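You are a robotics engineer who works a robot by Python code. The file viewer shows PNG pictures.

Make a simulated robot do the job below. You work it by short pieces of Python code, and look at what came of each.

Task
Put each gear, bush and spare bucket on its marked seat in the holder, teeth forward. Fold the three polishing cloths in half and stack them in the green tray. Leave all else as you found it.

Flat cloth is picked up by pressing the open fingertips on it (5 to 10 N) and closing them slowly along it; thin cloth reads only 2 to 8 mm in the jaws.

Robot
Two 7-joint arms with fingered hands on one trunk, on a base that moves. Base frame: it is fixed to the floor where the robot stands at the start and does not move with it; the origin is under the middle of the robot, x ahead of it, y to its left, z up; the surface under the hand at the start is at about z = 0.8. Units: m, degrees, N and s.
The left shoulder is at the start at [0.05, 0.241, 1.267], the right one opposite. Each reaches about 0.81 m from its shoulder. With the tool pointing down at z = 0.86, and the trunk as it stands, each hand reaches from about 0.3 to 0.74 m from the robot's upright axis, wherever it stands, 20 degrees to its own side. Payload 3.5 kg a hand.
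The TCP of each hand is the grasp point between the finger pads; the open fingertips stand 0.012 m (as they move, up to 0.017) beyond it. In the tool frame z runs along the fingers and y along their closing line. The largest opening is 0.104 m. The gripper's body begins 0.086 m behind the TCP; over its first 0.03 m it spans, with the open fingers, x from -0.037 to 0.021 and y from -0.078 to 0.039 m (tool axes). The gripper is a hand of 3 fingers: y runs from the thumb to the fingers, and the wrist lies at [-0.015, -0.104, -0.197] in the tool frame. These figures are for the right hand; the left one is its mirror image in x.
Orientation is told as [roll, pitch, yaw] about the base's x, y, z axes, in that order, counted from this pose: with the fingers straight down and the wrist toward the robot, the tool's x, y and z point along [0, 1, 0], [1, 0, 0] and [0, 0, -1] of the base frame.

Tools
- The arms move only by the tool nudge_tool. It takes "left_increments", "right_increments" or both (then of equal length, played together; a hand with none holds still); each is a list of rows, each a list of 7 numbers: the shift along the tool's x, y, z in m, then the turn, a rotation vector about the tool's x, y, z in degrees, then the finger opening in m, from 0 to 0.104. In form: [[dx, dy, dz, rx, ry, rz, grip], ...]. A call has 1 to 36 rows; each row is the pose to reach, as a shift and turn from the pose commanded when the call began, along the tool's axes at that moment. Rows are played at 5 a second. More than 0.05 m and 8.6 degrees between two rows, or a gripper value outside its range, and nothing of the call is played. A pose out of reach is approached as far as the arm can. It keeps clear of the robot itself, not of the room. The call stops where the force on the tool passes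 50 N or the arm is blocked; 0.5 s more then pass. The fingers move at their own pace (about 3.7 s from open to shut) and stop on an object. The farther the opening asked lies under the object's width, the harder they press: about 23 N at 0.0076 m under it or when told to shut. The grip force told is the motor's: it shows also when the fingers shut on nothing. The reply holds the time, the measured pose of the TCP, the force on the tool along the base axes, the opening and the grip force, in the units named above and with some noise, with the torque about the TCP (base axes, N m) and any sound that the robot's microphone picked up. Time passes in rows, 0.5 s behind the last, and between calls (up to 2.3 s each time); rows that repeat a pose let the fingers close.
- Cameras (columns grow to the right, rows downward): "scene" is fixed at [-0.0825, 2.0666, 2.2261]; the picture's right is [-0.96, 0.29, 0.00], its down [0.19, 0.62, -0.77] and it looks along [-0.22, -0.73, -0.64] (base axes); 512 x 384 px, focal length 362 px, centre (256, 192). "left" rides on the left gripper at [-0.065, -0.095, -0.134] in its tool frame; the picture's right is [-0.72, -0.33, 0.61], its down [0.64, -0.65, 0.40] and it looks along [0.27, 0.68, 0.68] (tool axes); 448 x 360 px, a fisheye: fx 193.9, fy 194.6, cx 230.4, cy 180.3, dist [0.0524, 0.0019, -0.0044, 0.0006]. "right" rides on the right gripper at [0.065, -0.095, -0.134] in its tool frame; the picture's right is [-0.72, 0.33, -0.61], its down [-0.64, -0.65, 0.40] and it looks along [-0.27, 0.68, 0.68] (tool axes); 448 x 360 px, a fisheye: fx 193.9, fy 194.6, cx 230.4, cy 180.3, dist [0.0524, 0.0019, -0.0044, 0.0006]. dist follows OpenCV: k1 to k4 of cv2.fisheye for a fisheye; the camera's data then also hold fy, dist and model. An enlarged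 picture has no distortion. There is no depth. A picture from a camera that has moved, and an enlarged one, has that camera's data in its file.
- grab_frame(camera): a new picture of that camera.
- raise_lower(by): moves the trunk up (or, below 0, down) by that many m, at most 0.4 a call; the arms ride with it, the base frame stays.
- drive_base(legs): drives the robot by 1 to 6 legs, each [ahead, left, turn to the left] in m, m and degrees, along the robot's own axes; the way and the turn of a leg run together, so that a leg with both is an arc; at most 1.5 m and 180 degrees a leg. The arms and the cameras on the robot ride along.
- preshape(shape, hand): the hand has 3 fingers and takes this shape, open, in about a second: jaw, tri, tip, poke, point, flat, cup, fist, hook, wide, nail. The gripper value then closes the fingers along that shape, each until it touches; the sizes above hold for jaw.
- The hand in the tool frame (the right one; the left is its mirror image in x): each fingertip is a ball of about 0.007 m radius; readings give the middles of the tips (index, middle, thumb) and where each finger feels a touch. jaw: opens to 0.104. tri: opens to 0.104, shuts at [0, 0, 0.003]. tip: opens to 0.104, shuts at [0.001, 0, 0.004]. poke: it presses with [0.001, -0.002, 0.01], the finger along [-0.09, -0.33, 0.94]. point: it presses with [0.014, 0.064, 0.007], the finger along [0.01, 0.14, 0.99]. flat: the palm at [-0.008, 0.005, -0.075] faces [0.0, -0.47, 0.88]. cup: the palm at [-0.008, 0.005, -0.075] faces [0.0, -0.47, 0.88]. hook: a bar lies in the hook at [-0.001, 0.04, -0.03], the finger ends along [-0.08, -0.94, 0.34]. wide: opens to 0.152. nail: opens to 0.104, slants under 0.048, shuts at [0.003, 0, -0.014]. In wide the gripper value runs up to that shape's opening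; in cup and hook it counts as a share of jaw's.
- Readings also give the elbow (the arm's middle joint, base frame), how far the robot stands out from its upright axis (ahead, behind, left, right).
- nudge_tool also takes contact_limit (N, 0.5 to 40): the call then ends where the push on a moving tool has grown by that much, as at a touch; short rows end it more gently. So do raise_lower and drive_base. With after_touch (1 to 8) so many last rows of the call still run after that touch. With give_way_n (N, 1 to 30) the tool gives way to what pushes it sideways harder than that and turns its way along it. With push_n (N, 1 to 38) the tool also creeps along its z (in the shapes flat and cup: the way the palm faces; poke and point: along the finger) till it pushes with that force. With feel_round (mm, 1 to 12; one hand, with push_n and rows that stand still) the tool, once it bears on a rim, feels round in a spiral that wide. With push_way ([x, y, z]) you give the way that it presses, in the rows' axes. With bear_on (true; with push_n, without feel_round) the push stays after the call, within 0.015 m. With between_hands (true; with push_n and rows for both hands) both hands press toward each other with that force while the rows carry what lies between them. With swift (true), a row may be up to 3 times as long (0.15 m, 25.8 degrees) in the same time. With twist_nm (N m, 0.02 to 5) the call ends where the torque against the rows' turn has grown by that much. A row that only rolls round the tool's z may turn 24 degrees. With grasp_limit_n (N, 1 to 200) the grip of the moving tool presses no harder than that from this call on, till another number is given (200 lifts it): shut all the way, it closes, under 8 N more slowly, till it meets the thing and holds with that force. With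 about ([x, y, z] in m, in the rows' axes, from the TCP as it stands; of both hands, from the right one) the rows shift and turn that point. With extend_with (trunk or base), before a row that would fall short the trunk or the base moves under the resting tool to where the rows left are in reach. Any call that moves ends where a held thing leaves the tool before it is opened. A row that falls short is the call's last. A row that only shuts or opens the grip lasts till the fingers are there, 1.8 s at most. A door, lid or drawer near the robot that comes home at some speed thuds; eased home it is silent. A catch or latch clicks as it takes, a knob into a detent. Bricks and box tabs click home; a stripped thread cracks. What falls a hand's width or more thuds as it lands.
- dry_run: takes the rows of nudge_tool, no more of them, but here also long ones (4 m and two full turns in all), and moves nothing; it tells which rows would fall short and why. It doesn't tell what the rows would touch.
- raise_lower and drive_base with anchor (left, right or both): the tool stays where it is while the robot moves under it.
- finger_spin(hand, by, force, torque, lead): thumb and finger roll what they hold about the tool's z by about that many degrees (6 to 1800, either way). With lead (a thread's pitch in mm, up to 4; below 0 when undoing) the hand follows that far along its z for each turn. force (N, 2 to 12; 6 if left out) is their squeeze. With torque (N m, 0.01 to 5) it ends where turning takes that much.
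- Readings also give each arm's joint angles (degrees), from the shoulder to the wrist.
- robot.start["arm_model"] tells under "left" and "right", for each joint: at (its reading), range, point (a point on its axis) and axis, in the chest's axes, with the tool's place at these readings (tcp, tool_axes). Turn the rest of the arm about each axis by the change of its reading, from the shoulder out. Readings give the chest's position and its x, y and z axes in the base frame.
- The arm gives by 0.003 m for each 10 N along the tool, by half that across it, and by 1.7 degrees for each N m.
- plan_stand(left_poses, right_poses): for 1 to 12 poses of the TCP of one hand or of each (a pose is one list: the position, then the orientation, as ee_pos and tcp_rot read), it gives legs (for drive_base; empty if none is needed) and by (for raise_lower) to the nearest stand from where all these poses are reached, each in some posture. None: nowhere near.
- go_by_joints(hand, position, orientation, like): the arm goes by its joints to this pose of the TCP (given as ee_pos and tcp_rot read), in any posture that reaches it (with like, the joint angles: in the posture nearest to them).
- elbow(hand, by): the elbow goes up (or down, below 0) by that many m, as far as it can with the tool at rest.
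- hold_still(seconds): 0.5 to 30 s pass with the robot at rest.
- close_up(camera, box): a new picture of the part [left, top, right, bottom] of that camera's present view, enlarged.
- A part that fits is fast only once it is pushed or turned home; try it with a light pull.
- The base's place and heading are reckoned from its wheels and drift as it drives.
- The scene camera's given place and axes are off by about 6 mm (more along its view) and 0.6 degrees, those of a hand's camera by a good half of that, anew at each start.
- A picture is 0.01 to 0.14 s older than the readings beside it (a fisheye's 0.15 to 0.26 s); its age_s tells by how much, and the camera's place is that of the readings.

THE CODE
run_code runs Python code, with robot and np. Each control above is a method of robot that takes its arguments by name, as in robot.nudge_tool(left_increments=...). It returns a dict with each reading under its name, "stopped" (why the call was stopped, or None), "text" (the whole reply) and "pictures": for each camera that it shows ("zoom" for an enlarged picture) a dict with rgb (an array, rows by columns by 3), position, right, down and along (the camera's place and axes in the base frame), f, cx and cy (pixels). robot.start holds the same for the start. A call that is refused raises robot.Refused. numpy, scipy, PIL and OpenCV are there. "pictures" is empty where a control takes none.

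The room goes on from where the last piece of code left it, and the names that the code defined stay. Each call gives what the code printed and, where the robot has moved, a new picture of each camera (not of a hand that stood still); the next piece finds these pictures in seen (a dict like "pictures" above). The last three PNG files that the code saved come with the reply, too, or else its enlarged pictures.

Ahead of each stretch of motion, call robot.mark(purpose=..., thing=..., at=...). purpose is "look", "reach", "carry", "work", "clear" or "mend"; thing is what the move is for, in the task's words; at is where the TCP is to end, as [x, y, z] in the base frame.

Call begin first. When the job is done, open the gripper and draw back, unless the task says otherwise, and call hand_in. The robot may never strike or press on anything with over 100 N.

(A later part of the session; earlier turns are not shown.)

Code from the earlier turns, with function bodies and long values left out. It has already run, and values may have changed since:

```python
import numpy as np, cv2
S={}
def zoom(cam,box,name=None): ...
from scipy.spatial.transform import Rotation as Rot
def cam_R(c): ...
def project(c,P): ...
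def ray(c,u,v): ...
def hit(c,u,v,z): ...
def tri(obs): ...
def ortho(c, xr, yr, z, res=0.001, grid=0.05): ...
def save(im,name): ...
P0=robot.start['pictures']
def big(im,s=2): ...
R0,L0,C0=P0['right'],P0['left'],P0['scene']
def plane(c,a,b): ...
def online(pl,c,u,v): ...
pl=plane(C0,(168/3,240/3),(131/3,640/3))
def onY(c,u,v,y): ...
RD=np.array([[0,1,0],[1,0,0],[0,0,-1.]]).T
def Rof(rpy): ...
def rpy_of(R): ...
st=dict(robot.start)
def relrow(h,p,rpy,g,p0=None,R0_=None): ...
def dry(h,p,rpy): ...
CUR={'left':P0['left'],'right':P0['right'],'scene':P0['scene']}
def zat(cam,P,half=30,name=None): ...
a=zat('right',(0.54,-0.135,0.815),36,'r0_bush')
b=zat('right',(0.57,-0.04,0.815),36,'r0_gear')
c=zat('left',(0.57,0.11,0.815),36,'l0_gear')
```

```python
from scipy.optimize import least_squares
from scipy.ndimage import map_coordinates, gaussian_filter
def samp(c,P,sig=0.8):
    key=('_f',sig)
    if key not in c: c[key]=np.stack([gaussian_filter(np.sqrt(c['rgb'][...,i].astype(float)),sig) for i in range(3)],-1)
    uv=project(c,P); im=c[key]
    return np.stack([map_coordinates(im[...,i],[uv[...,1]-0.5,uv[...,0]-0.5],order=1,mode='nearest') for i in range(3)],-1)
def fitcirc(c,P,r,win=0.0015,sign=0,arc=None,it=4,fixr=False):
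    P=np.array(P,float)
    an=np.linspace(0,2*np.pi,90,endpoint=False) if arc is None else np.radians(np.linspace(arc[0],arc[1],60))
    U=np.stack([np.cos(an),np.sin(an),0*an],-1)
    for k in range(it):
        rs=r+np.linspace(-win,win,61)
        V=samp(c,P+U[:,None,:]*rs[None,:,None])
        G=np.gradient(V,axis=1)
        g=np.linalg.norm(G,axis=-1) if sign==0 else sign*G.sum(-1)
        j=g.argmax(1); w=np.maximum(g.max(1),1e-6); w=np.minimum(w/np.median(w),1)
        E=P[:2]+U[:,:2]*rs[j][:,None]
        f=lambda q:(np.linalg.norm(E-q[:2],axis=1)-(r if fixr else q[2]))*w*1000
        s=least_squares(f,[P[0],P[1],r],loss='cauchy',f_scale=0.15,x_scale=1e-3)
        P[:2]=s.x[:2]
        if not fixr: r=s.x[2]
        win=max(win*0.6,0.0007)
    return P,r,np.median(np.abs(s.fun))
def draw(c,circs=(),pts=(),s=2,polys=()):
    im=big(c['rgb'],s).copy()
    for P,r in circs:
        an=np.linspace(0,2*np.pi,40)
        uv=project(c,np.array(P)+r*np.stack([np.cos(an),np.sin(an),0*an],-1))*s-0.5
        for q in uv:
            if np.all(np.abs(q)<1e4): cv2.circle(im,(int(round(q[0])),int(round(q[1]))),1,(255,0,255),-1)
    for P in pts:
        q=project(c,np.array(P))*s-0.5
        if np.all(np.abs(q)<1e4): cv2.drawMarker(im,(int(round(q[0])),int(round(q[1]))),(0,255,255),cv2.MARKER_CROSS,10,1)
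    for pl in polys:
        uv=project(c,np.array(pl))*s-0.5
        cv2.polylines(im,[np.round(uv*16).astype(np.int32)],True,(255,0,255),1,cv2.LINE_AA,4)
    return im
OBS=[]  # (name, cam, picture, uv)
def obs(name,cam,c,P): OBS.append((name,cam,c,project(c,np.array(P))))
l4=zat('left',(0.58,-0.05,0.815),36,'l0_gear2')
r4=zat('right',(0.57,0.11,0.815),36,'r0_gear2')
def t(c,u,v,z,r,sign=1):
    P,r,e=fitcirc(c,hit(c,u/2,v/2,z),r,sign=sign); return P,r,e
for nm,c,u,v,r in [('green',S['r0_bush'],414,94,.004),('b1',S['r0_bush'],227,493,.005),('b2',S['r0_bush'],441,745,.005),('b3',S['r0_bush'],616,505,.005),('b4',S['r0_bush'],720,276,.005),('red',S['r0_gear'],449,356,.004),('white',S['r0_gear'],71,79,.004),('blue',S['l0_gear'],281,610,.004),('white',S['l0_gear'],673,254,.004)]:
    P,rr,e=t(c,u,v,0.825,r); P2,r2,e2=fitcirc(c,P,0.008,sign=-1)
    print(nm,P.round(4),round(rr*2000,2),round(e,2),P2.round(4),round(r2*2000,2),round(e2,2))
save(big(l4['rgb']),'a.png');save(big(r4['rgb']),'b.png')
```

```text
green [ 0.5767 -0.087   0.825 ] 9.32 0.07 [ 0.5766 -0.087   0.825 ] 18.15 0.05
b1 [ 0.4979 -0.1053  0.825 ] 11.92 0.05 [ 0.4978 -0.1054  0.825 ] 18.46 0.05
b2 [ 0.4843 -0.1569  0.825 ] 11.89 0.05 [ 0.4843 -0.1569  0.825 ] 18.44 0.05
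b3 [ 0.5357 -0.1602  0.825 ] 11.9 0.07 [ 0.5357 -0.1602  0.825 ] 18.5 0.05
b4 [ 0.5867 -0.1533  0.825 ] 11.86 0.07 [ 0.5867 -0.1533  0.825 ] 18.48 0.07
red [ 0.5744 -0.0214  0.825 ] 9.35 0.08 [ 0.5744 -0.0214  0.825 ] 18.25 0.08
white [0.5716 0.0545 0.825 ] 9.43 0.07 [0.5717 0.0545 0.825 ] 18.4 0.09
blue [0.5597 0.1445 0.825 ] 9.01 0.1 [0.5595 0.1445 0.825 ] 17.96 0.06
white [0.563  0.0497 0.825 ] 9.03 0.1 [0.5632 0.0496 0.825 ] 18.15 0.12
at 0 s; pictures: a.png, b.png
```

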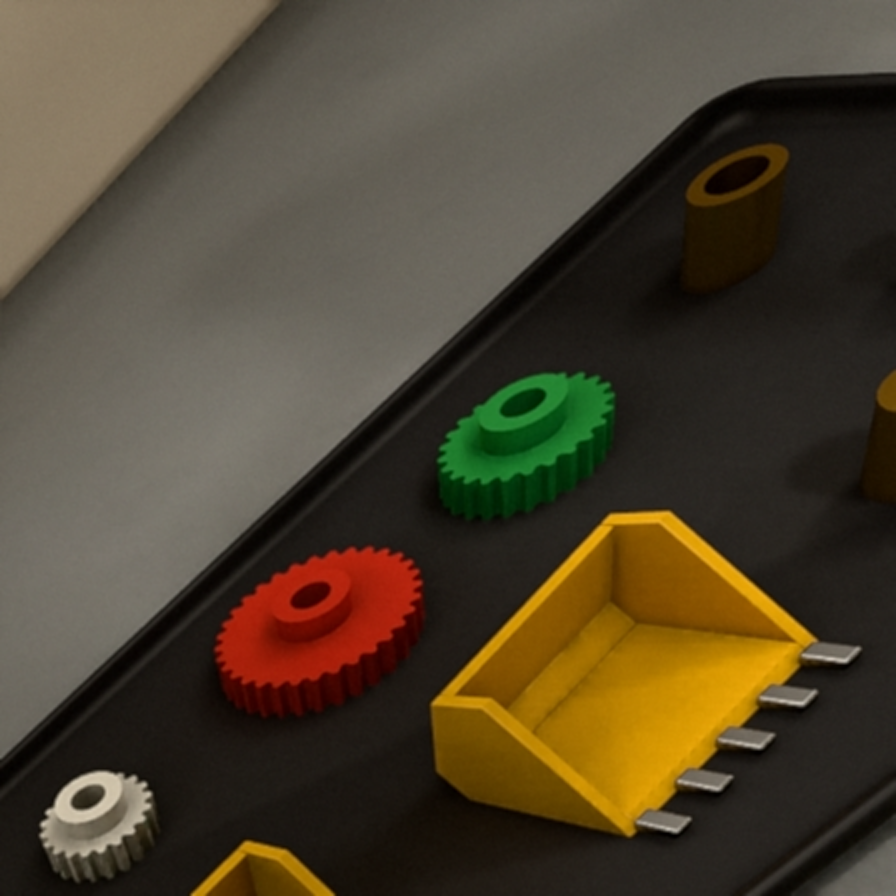

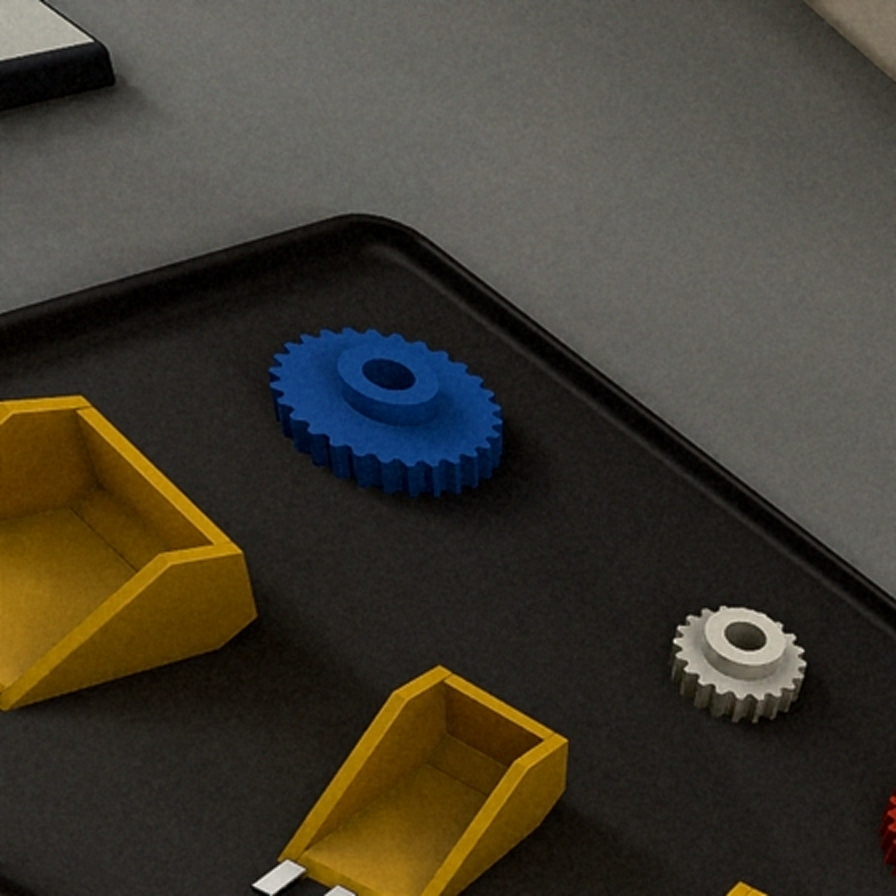

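```python
from scipy.spatial.transform import Slerp
def upd(r,show=True,hands=('left','right')):
    for k,v in r.items():
        if k not in('pictures',): st[k]=v
    for k,v in r.get('pictures',{}).items():
        if k in CUR: CUR[k]=v
    if show:
        print('t',r.get('t'),'stopped:',r['stopped'])
        for h in hands:
            print(' ',h,np.round(st[h+'_ee_pos'],4),np.round(st[h+'_tcp_rot'],1),'F',st[h+'_contact_force'],'w',st[h+'_grip_width'],'gf',st[h+'_grasp_force'])
        extra=[l for l in r['text'].split('\n') if not any(l.startswith(p) for p in ('left_','right_','t:','trunk travel','robot x','stands out','chest'))]
        if extra: print('  ',' | '.join(extra))
    return r
GRIP={'left':0.104,'right':0.104}
def pose(h): return np.array(st[h+'_ee_pos'],float),Rof(st[h+'_tcp_rot'])
def path(h,wps,step=0.04,rstep=7.5,n=None,blend=0.02,ease=True):
    # wps: (pos,rpy or None,grip or None); returns absolute list of (p,R,g)
    p0,R0_=pose(h)
    Ps=[p0];Rs=[R0_];Gs=[GRIP[h]]
    for w in wps:
        Ps.append(np.array(w[0],float)); Rs.append(Rof(w[1]) if len(w)>1 and w[1] is not None else Rs[-1]); Gs.append(w[2] if len(w)>2 and w[2] is not None else Gs[-1])
    Ps=np.array(Ps); RR=Rot.from_matrix(np.array(Rs))
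    d=[max(np.linalg.norm(Ps[i+1]-Ps[i]),np.degrees((RR[i].inv()*RR[i+1]).magnitude())/rstep*step,1e-5) for i in range(len(Ps)-1)]
    s=np.r_[0,np.cumsum(d)]; L=s[-1]
    if n is None: n=int(np.ceil(L/step+(1.5 if ease else 0)))
    n=max(n,1)
    w=np.ones(n)
    if ease and n>=3: w[0]=0.5; w[-1]=0.3; w[-2]=0.7
    ss=np.cumsum(w)/w.sum()*L; ss[-1]=L
    sl=Slerp(s,RR); out=[]
    for x in ss:
        b=min(blend,x,L-x); xs=np.linspace(x-b,x+b,9)
        p=np.array([np.interp(xs,s,Ps[:,i]).mean() for i in range(3)])
        seg=min(np.searchsorted(s,x-1e-9),len(Gs)-1)
        out.append((p,sl(min(x,L)).as_matrix(),Gs[max(seg,1)]))
    return out
def rows_of(h,pl):
    p0,R0_=pose(h)
    return [[float(x) for x in list(R0_.T@(p-p0))+list(Rot.from_matrix(R0_.T@R).as_rotvec(degrees=True))+[g]] for p,R,g in pl]
def play(h,pl,show=True,**kw):
    r=robot.nudge_tool(**{h+'_increments':rows_of(h,pl)},**kw); GRIP[h]=pl[-1][2]
    return upd(r,show,(h,))
def move(h,wps,step=0.04,n=None,blend=0.02,ease=True,show=True,**kw):
    return play(h,path(h,wps,step,n=n,blend=blend,ease=ease),show,**kw)
def check(h,wps,**k):
    return robot.dry_run(**{h+'_increments':rows_of(h,path(h,wps,**k))})['text'].split('\n')[0]
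def tag(c,h): c['tcp'],c['Rt']=pose(h); c['hand']=h; return c
for k,v in S.items():
    if k[0]=='r': tag(v,'right')
    if k[0]=='l': tag(v,'left')
_zoom=zoom
def zoom(cam,box,name=None):
    z=robot.close_up(camera=cam,box=box)['pictures']['zoom']
    if cam!='scene': tag(z,cam)
    if name: S[name]=z
    return z
# more start views of the holder for calibration
zat('left',(0.52,0.29,0.81),36,'l0_pegs'); zat('right',(0.53,0.29,0.81),30,'r0_pegs'); zat('left',(0.54,-0.135,0.815),36,'l0_bush'); zat('left',(0.5,0.53,0.81),36,'l0_red')
w=[((0.565,0.147,0.885),(0,0,0),0.064)]
print(check('left',w))
robot.mark(purpose='reach',thing='blue gear',at=[0.565,0.147,0.885])
r=move('left',w)
```

```text
every row is in reach
t 2.1 stopped: None
  left [0.565  0.1466 0.8853] [ 0.2  0.1 -0.2] F [-0.7, 0.2, 0.0] w 0.064 gf 0.0
   left joints allow a turn about the tool's z of: [100.0, -90.0]
at 2 s; pictures: scene, left, 033_zoom.png, 034_zoom.png, 035_zoom.png
```

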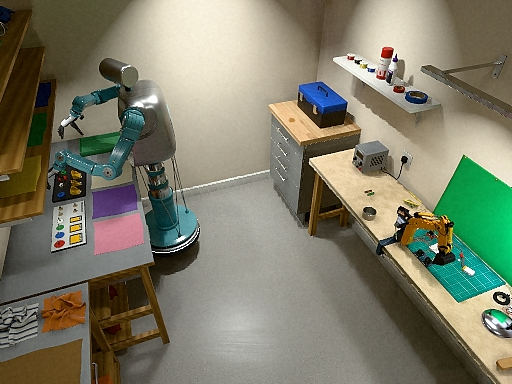

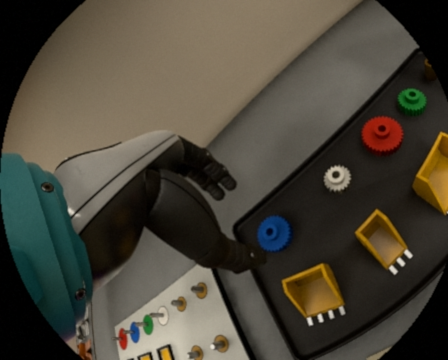

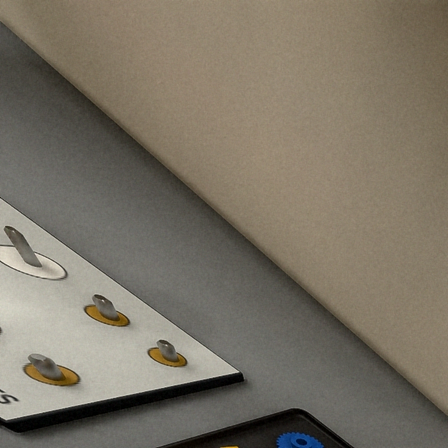

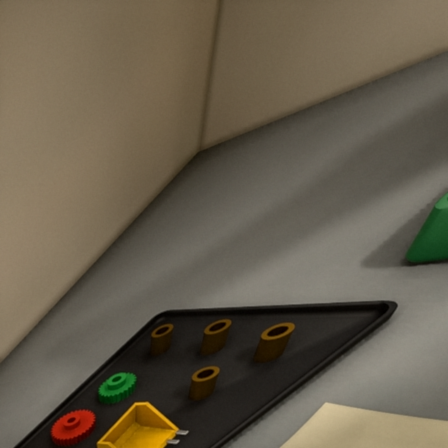

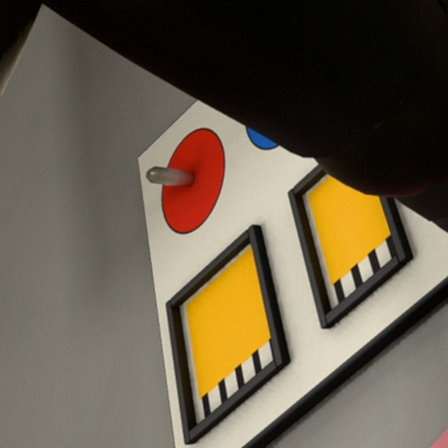

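```python
print(r['text'])
a=zat('left',(0.563,0.146,0.815),36,'l1_blue')
b=zat('left',(0.565,0.05,0.82),36,'l1_white')
c=zat('left',(0.57,-0.055,0.82),40,'l1_red')
d=zat('left',(0.52,0.29,0.81),42,'l1_pegs')
e=zat('left',(0.53,0.46,0.81),36,'l1_gpegs')
def tile(ims,cols=2):
    ims=[i['rgb'] if isinstance(i,dict) else i for i in ims]
    while len(ims)%cols: ims.append(np.zeros_like(ims[0]))
    return np.vstack([np.hstack(ims[i:i+cols]) for i in range(0,len(ims),cols)])
save(tile([a,b,c,d,e,S['l0_pegs']],3),'a.png')
```

```text
t: 2.1
left_ee_pos: [0.565, 0.1466, 0.8853]
left_tcp_rot: [0.2, 0.1, -0.2]
left_contact_force: [-0.7, 0.2, 0.0]
left_wrist_torque: [-0.03, -0.09, -0.01]
left_grip_width: 0.064
left_grasp_force: 0.0
left_shape: jaw
left_fingertips: [[-0.0061, 0.0387, 0.0037], [0.0105, 0.0388, 0.004], [0.0, -0.0401, 0.0034]]
left_joint angles: [35.0, 12.6, -30.9, 88.0, 7.5, -75.9, 30.3]
left_elbow: [0.221, 0.292, 1.022]
right_ee_pos: [0.4571, -0.1445, 1.0366]
right_tcp_rot: [0.1, 0.0, 0.0]
right_contact_force: [0.2, 0.1, 0.2]
right_wrist_torque: [-0.01, 0.03, -0.03]
right_grip_width: 0.1036
right_grasp_force: 0.1
right_shape: jaw
right_fingertips: [[0.0058, 0.0574, 0.0039], [-0.0113, 0.059, 0.0035], [-0.0006, -0.0596, 0.0025]]
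right_joint angles: [63.1, 39.4, -61.1, 126.1, 37.6, -98.4, 68.6]
right_elbow: [0.269, -0.413, 1.148]
left joints allow a turn about the tool's z of: [100.0, -90.0]
trunk travel left (down, up): [-0.363, 0.391]
robot x, y, heading: [0.0015, -0.0004, -0.1]
stands out: [0.64, 0.24, 0.36, 0.48]
chest position: [0.0299, 0.0, 1.2683]
chest axes: [[0.9966, 0.0, -0.0829], [0.0, 1.0, 0.0], [0.0829, 0.0, 0.9966]]
at 2 s; pictures: a.png
```

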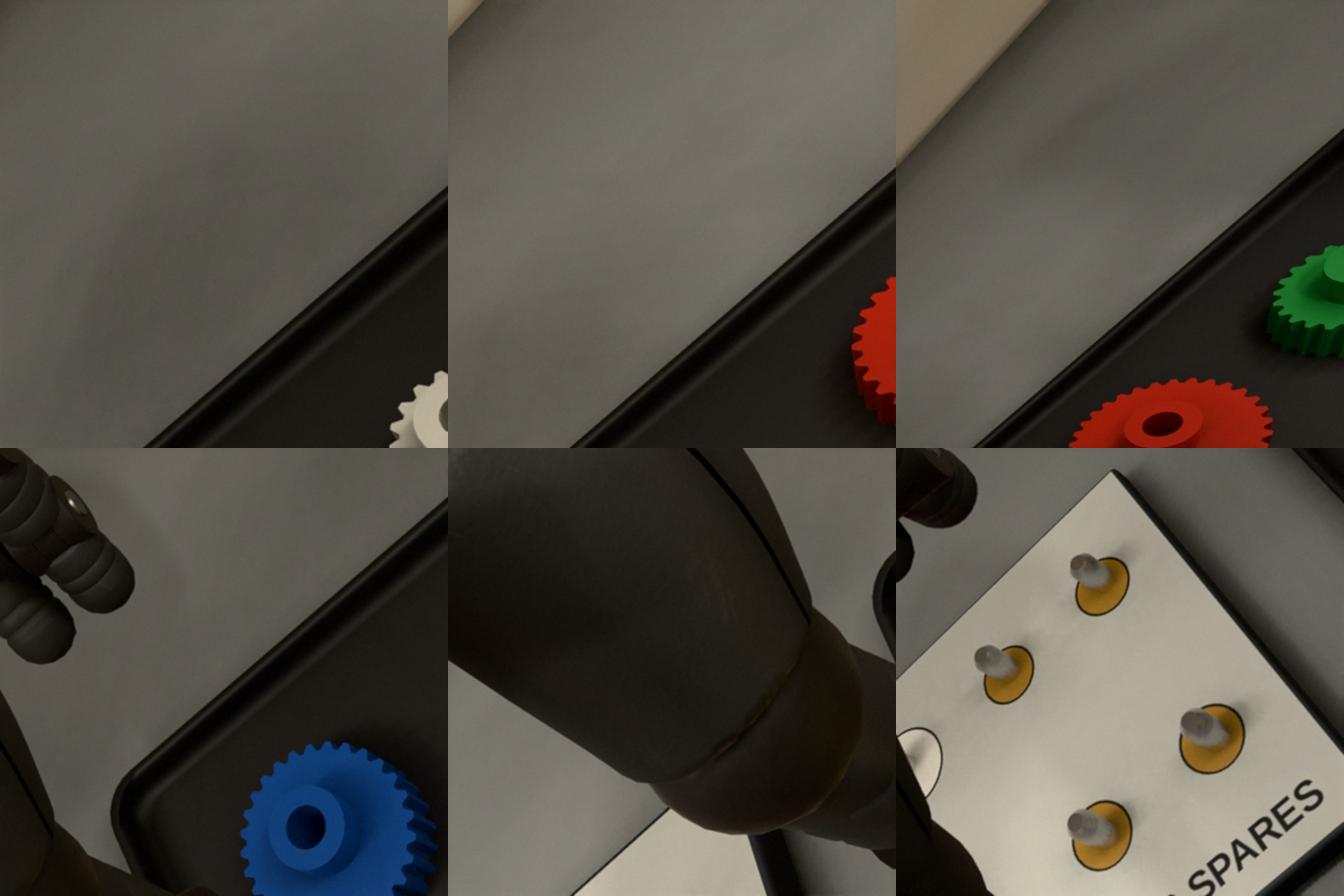

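```python
print(r['pictures'].keys(), seen.keys())
def grab(cam):
    c=robot.grab_frame(camera=cam)['pictures'][cam]
    if cam!='scene': tag(c,cam)
    CUR[cam]=c; return c
def zat(cam,P,half=30,name=None,fresh=False):
    if fresh: grab(cam)
    c=CUR[cam]; u,v=project(c,np.array(P))
    W,H=(512,384) if cam=='scene' else (448,360)
    u=min(max(u,half),W-half); v=min(max(v,half),H-half)
    return zoom(cam,[int(u-half),int(v-half),int(u+half),int(v+half)],name)
S['l1']=grab('left')
a=zat('left',(0.563,0.146,0.815),36,'l1_blue')
b=zat('left',(0.565,0.05,0.82),36,'l1_white')
c=zat('left',(0.57,-0.055,0.82),40,'l1_red')
d=zat('left',(0.52,0.29,0.81),42,'l1_pegs')
e=zat('left',(0.53,0.46,0.81),36,'l1_gpegs')
save(tile([a,b,c,d,e,S['l0_pegs']],3),'a.png')
```

```text
dict_keys([]) dict_keys(['scene', 'right', 'left'])
at 2 s; pictures: a.png
```

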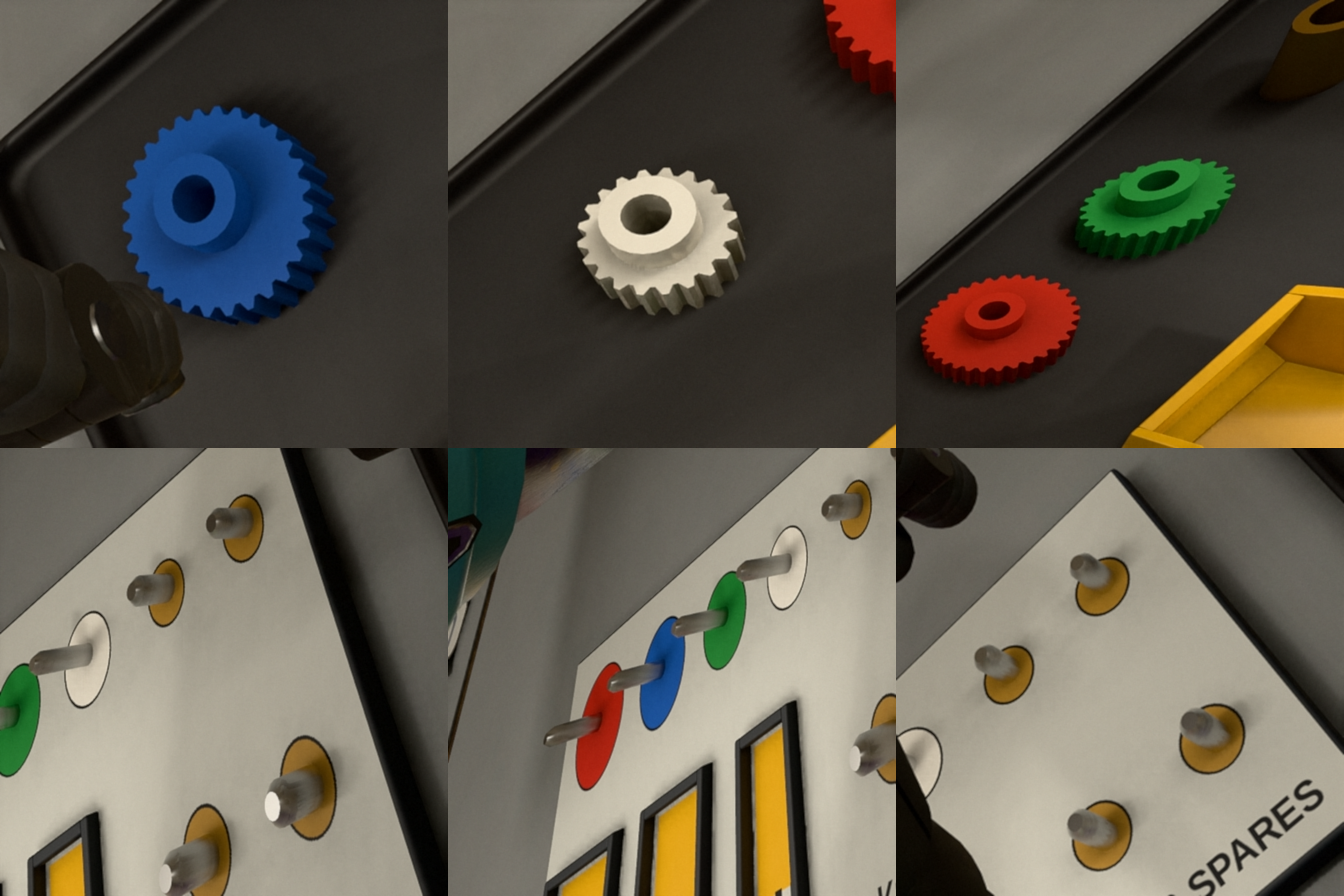

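```python
def fitring(c,P,r,win=0.002,it=4):
    P=np.array(P,float); an=np.linspace(0,2*np.pi,120,endpoint=False)
    U=np.stack([np.cos(an),np.sin(an),0*an],-1)
    for k in range(it):
        rs=r+np.linspace(-win,win,61)
        f=lambda d:samp(c,P+U[:,None,:]*(rs+d)[None,:,None]).max(-1)
        g=np.minimum(f(0.0008),f(-0.0008))-f(0)
        j=g.argmax(1); w=np.maximum(g.max(1),1e-6); w=np.minimum(w/np.percentile(w,60),1)**2
        E=P[:2]+U[:,:2]*rs[j][:,None]
        s=least_squares(lambda q:(np.linalg.norm(E-q[:2],axis=1)-q[2])*w*1000,[P[0],P[1],r],loss='cauchy',f_scale=0.15,x_scale=1e-3)
        P[:2]=s.x[:2]; r=s.x[2]; win=max(win*0.6,0.0007)
    return P,r,np.median(np.abs(s.fun))
OBS=[]
def addobs(nm,c,P,r):
    d=P-c['position']; OBS.append(dict(nm=nm,c=c,dc=cam_R(c).T@d/np.linalg.norm(d),ang=r/np.linalg.norm(d)))
def hubobs(nm,c,u,v,z=0.822,rb=0.0046,ro=0.009):
    P,rr,e=fitcirc(c,hit(c,u,v,z),rb,sign=1); P2,r2,e2=fitcirc(c,P,ro,sign=-1,win=0.001)
    Pm=(P+P2)/2; addobs(nm,c,Pm,(rr+r2)/2)
    print(nm,Pm.round(4),np.round((P-P2)[:2]*1000,2),round(rr*2000,2),round(r2*2000,2),round(e,2),round(e2,2))
def markobs(nm,c,u,v,r,z=0.812):
    P,rr,e=fitring(c,hit(c,u,v,z),r); addobs(nm,c,P,rr); print(nm,P.round(4),round(rr*2000,2),round(e,2)); return P,rr
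for nm,k,u,v in [('green','r0_bush',207,47),('red','r0_gear',224.5,178),('white','r0_gear',35.5,39.5),('blue','r0_gear2',193,187),('blue','l0_gear',140.5,305),('white','l0_gear',336.5,127),('red','l0_gear2',154,297.5),('green','l0_gear2',261.5,201.5),
   ('blue','l1_blue',194,199),('white','l1_white',198,213),('red','l1_red',99,311),('green','l1_red',262,180)]:
    hubobs(nm,S[k],u,v)
for nm,k,u,v in [('b1','r0_bush',113.5,246.5),('b2','r0_bush',220.5,372.5),('b3','r0_bush',308,252.5),('b4','r0_bush',360,138),('b4','l0_gear2',368,87)]:
    hubobs(nm,S[k],u,v,0.828,0.0058,0.009)
ims=[]
for k,L in [('l0_pegs',[('p1',206,138,.0105),('p2',113,226,.0105),('p3',316,290,.0105),('p4',206,387,.0105)]),
            ('l1_pegs',[('p1',243,80,.0105),('p2',166,144,.0105),('p3',308,339,.0105),('mw',88,211,.016)]),
            ('l1_gpegs',[('mw',339,119,.016),('mg',277,172,.019),('mb',214,225,.022),('mr',151,278,.025)]),
            ('l0_red',[('mr',193,181,.025)]),
            ('r0_pegs',[('p1',168,357,.0105),('p2',107,315,.0105),('p3',52,373,.0105)])]:
    cs=[markobs(nm,S[k],u,v,r) for nm,u,v,r in L]
    ims.append(draw(S[k],cs,s=1))
save(tile(ims,3),'a.png')
```

```text
green [ 0.5785 -0.087   0.822 ] [0.11 0.02] 9.4 18.31 0.07 0.05
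red [ 0.5762 -0.0209  0.822 ] [0.   0.02] 9.43 18.41 0.08 0.08
white [0.5735 0.0557 0.822 ] [-0.08  0.03] 9.5 18.56 0.07 0.09
blue [0.57   0.1526 0.822 ] [-0.06  0.01] 9.5 18.39 0.09 0.08
blue [0.5622 0.1441 0.822 ] [ 0.21 -0.06] 9.09 18.13 0.11 0.06
white [0.5658 0.0483 0.822 ] [-0.12  0.02] 9.12 18.32 0.11 0.12
red [ 0.5683 -0.0271  0.822 ] [ 0.09 -0.17] 9.05 18.19 0.19 0.08
green [ 0.5707 -0.0926  0.822 ] [0.08 0.07] 9.02 18.51 0.21 0.22
blue [0.5631 0.1456 0.822 ] [0.02 0.03] 9.47 18.45 0.02 0.02
white [0.5666 0.0485 0.822 ] [-0.02  0.  ] 9.44 18.49 0.03 0.05
red [ 0.5692 -0.028   0.822 ] [ 0.07 -0.11] 9.3 18.39 0.07 0.05
green [ 0.5716 -0.0943  0.822 ] [-0.   -0.09] 9.3 18.48 0.09 0.07
b1 [ 0.4967 -0.1051  0.828 ] [0.1  0.01] 11.82 18.3 0.05 0.05
b2 [ 0.4832 -0.1563  0.828 ] [ 0.02 -0.03] 11.79 18.28 0.05 0.05
b3 [ 0.5342 -0.1595  0.828 ] [0.02 0.03] 11.8 18.33 0.07 0.05
b4 [ 0.5847 -0.1527  0.828 ] [-0.03 -0.01] 11.76 18.31 0.07 0.07
b4 [ 0.5762 -0.1555  0.828 ] [-0.07 -0.09] 11.43 18.25 0.18 0.15
p1 [0.5502 0.2782 0.812 ] 22.74 0.04
p2 [0.5467 0.3278 0.812 ] 22.7 0.05
p3 [0.4723 0.2726 0.812 ] 22.72 0.05
p4 [0.4687 0.3223 0.812 ] 22.69 0.05
p1 [0.5513 0.2802 0.812 ] 22.89 0.03
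p2 [0.5477 0.3303 0.812 ] 22.86 0.03
p3 [0.4723 0.2745 0.812 ] 22.84 0.03
mw [0.5438 0.3866 0.812 ] 33.41 0.07
mw [0.5438 0.3866 0.812 ] 33.46 0.07
mg [0.5398 0.4428 0.812 ] 37.95 0.11
mb [0.5355 0.5043 0.812 ] 44.54 0.08
mr [0.5308 0.5721 0.812 ] 50.69 0.08
mr [0.5297 0.5665 0.812 ] 50.44 0.09
p1 [0.5581 0.2864 0.812 ] 22.53 0.03
p2 [0.5545 0.3365 0.812 ] 22.66 0.03
p3 [0.4789 0.2803 0.812 ] 22.56 0.03
at 2 s; pictures: a.png
```

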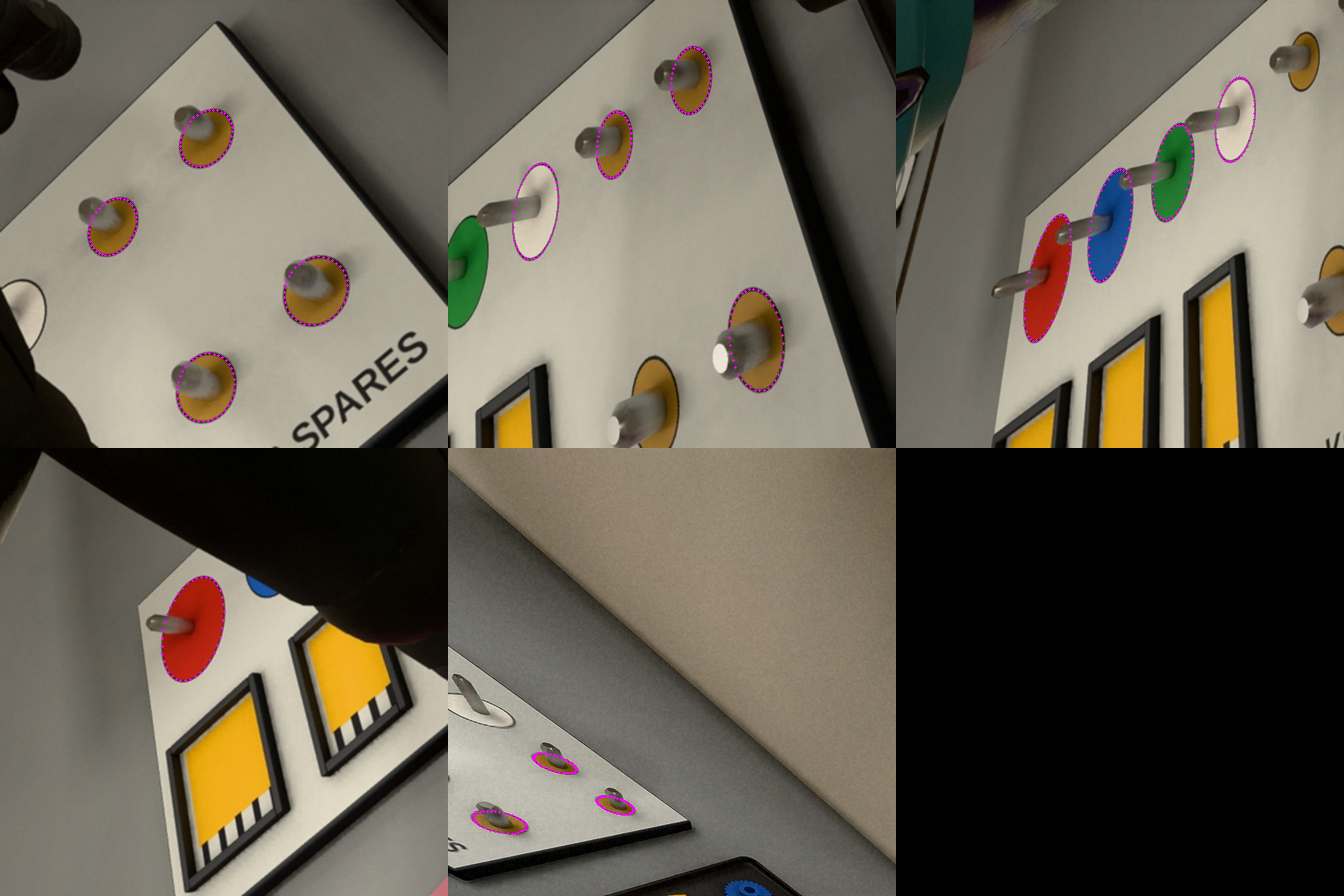

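```python
CAL={'left':np.zeros(6),'right':np.zeros(6)}
def corr(c,cal=None,dv=None):
    h=c['hand']; cal=CAL[h] if cal is None else cal
    o={k:v for k,v in c.items()}
    if 'raw' in c: raw=c['raw']
    else: raw=(c['position'],cam_R(c))
    o['raw']=raw; Rt=c['Rt']
    pos=raw[0]+Rt@cal[:3]*1e-3
    R=Rot.from_rotvec(Rt@cal[3:],degrees=True).as_matrix()@raw[1]
    if dv is not None:
        pos=pos+dv[:3]*1e-3; R=Rot.from_rotvec(dv[3:],degrees=True).as_matrix()@R
    o['position']=pos; o['right'],o['down'],o['along']=R[:,0],R[:,1],R[:,2]
    return o
def group(nm):
    if nm in('red','green','blue','white'): return 'gear'
    if nm[0]=='b': return 'bush'
    return 'mark'
PT={}
HELD=[]
def bundle(verbose=True,sv=(0.4,0.05)):
    names=sorted({o['nm'] for o in OBS}); views=sorted({(o['c']['hand'],)+tuple(np.round(o['c']['tcp'],2)) for o in OBS})
    G=['gear','bush','mark']; z0=[0.82,0.828,0.81]
    ini=[]
    for n in names:
        o=[o for o in OBS if o['nm']==n][0]; c=o['c']; d=cam_R(c)@o['dc']; ini+=list((c['position']+d*(z0[G.index(group(n))]-c['position'][2])/d[2])[:2]*1000)
    nv=len(views)
    x0=np.r_[CAL['left'],CAL['right'],np.array(z0)*1000,ini,np.zeros(6*nv)]
    def unpack(x):
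        cal={'left':x[:6],'right':x[6:12]}
        pts={n:np.r_[x[15+2*i:17+2*i],x[12+G.index(group(n))]]/1000 for i,n in enumerate(names)}
        dv=x[15+2*len(names):].reshape(nv,6)
        return cal,pts,dv
    def f(x):
        cal,pts,dv=unpack(x); res=[]
        for o in OBS:
            c=o['c']; vi=views.index((c['hand'],)+tuple(np.round(c['tcp'],2)))
            cc=corr({k:c[k] for k in ('position','right','down','along','hand','Rt','raw') if k in c},cal[c['hand']],dv[vi])
            d=cam_R(cc).T@(pts[o['nm']]-cc['position']); d/=np.linalg.norm(d)
            res+=list((d-o['dc'])/0.0004)
        for h in cal: res+=list(cal[h][:3]/2.5)+list(cal[h][3:]/0.3)
        res+=list((dv[:,:3]/sv[0]).ravel())+list((dv[:,3:]/sv[1]).ravel())
        for h,i,val,sg in HELD: res.append((cal[h][i]-val)/sg)
        return np.array(res)
    s=least_squares(f,x0,loss='soft_l1',f_scale=2)
    cal,pts,dv=unpack(s.x); CAL.update({h:cal[h].copy() for h in cal}); PT.update(pts)
    sd=np.sqrt(np.diag(np.linalg.inv(s.jac.T@s.jac)))
    if verbose:
        print('rms',np.sqrt(np.mean(s.fun[:3*len(OBS)]**2)).round(2))
        for i,h in enumerate(cal): print(h,cal[h].round(2),'sd',sd[6*i:6*i+6].round(2))
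        print('z',s.x[12:15].round(1),sd[12:15].round(1))
        print({n:tuple(float(q) for q in p[:2].round(4)) for n,p in pts.items()})
        for v,d in zip(views,dv): print([v[0]]+[float(q) for q in v[1:]],d.round(2))
bundle()
```

```text
rms 0.2
left [ 1.97  1.33 -0.63 -0.31 -0.07  0.01] sd [2.04 1.99 1.89 0.14 0.09 0.15]
right [-1.99 -1.35  0.63  0.21 -0.02 -0.02] sd [2.05 1.99 1.89 0.2  0.15 0.16]
z [827.1 831.1 815.3] [2.1 2.3 2.1]
{'b1': (0.4924, -0.107), 'b2': (0.4792, -0.1575), 'b3': (0.5294, -0.1607), 'b4': (0.5793, -0.1538), 'blue': (0.5633, 0.146), 'green': (0.5718, -0.089), 'mb': (0.5369, 0.4999), 'mg': (0.5412, 0.4395), 'mr': (0.5321, 0.5663), 'mw': (0.5451, 0.3842), 'p1': (0.5526, 0.2794), 'p2': (0.5491, 0.3288), 'p3': (0.4747, 0.2736), 'p4': (0.4712, 0.3231), 'red': (0.5694, -0.0241), 'white': (0.5668, 0.051)}
['left', 0.38, 0.25, 1.0] [ 0.11 -0.05  0.14  0.   -0.03 -0.  ]
['left', 0.56, 0.15, 0.89] [-0.07  0.1  -0.12 -0.    0.02  0.  ]
['right', 0.46, -0.14, 1.04] [-0.03 -0.05 -0.02 -0.    0.01  0.  ]
at 2 s; pictures: none, as the robot has not moved
```

```python
def tipsW(h):
    p,R=pose(h); return [p+R@np.array(t) for t in st[h+'_fingertips']]
def drawsph(c,Ps,r=0.007,s=2,im=None):
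    im=big(c['rgb'],s).copy() if im is None else im
    for P in Ps:
        d=P-c['position']; d/=np.linalg.norm(d); a=np.cross(d,[0,0,1]); a/=np.linalg.norm(a); b=np.cross(d,a)
        an=np.linspace(0,2*np.pi,40)[:,None]
        for q in project(c,P+r*(np.cos(an)*a+np.sin(an)*b))*s-0.5:
            if np.all(np.abs(q)<1e4): cv2.circle(im,(int(round(q[0])),int(round(q[1]))),1,(255,0,255),-1)
    return im
def gam(c,g=0.5):
    o=dict(c); o['rgb']=(255*(c['rgb']/255.)**g).astype(np.uint8); return o
T=tipsW('left')
a=zat('left',(T[0]+T[1])/2,34,'l1_f'); b=zat('left',T[2],34,'l1_t')
save(tile([drawsph(gam(corr(a)),T),drawsph(gam(corr(b)),T)]),'a.png')
grab('right'); T=tipsW('right')
a=zat('right',(T[0]+T[1])/2,34,'r0_f'); b=zat('right',T[2],34,'r0_t')
save(tile([drawsph(gam(corr(a)),T),drawsph(gam(corr(b)),T)]),'b.png')
```

```text
at 2 s; pictures: a.png, b.png
```

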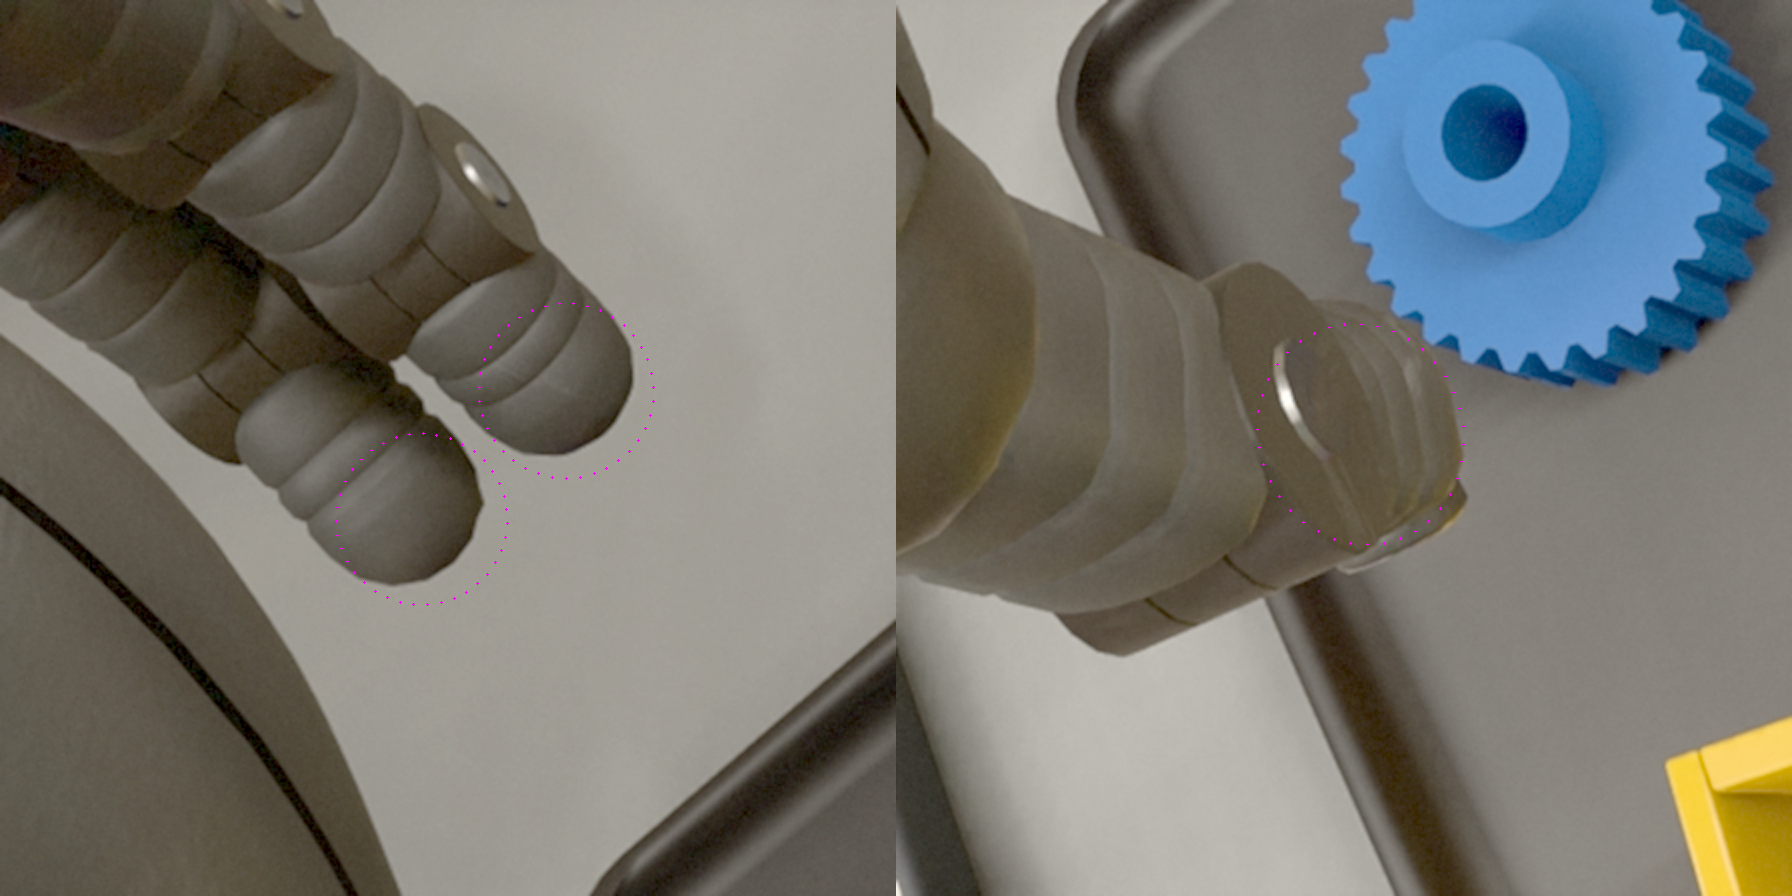

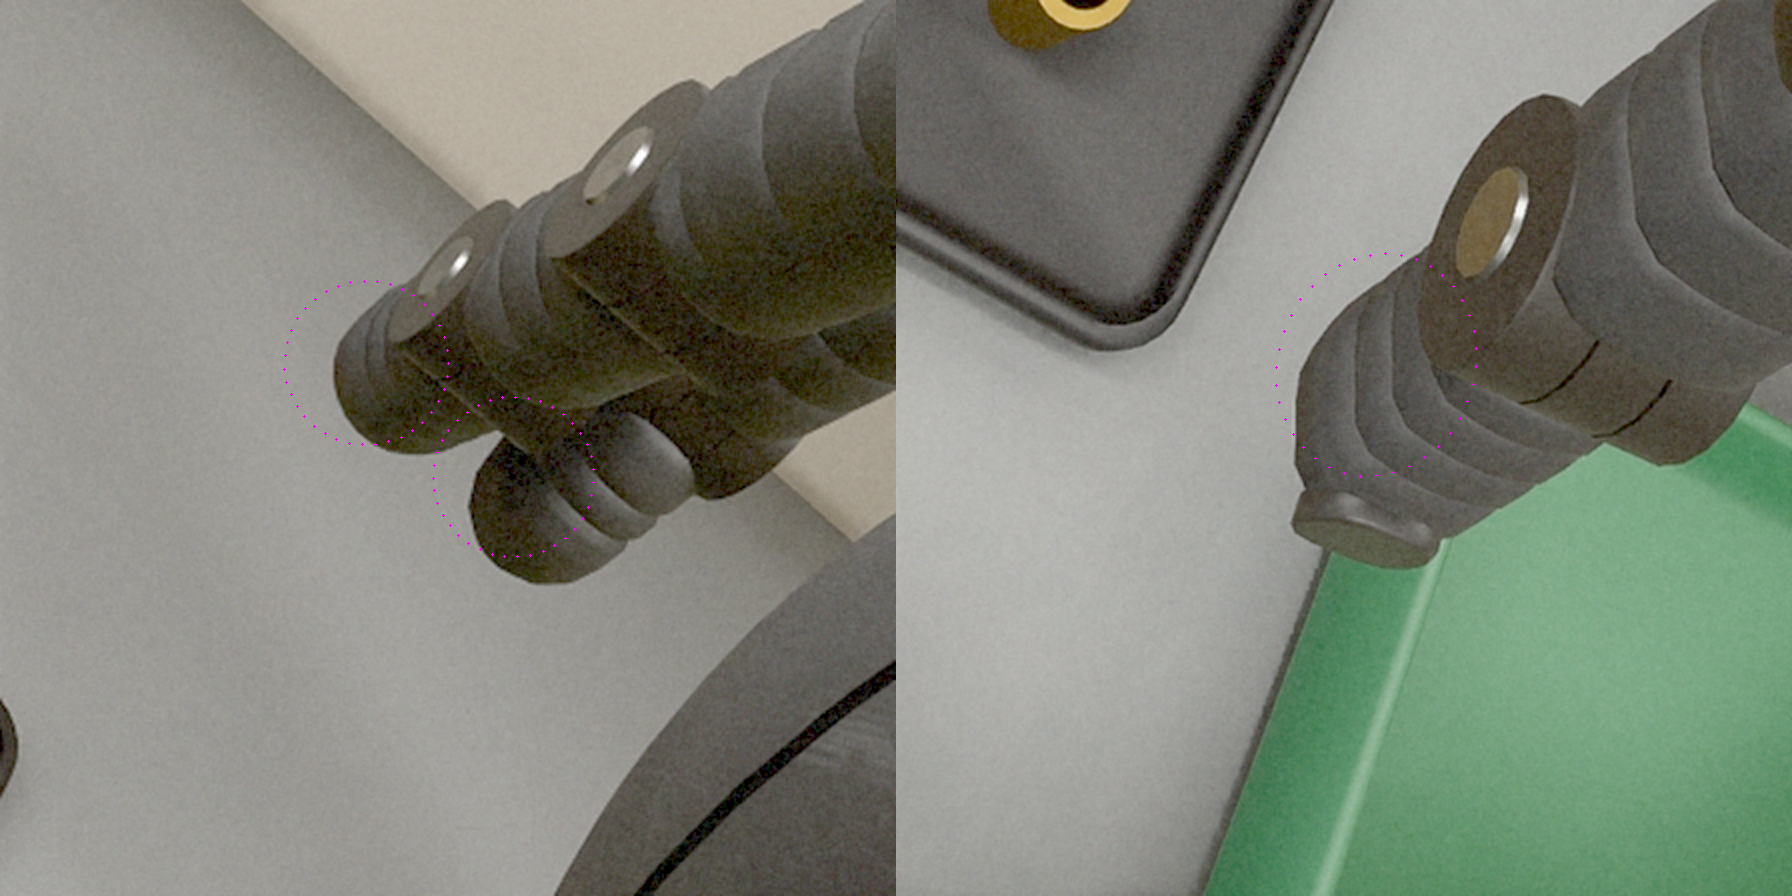

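```python
def up(P,dz): return np.array(P)+[0,0,dz]
c=corr(S['l1_white']); P=PT['white']
i1=draw(c,[(P,0.009),(up(P,-0.006),0.009),(up(P,-0.006),0.0148),(up(P,-0.016),0.0148)],s=2)
c=corr(S['l1_blue']); P=PT['blue']
i2=draw(c,[(P,0.009),(up(P,-0.006),0.009),(up(P,-0.006),0.021),(up(P,-0.016),0.021)],s=2)
save(tile([i1,i2]),'a.png')
c=corr(S['l0_gear2']); P=PT['b4']
i1=draw(gam(c),[(P,0.009),(up(P,-0.02),0.009),(up(PT['red'],-0.006),0.024),(up(PT['red'],-0.016),0.024),(up(PT['green'],-0.006),0.0178),(up(PT['green'],-0.016),0.0178)],s=2)
c=corr(S['l1_pegs'])
i2=draw(c,[(PT['mw'],0.004),(up(PT['mw'],0.024),0.002),(PT['p3'],0.005),(up(PT['p3'],0.014),0.003),(PT['p1'],0.005),(up(PT['p1'],0.014),0.003)],s=2)
save(tile([i1,i2]),'b.png')
```

```text
at 2 s; pictures: a.png, b.png
```

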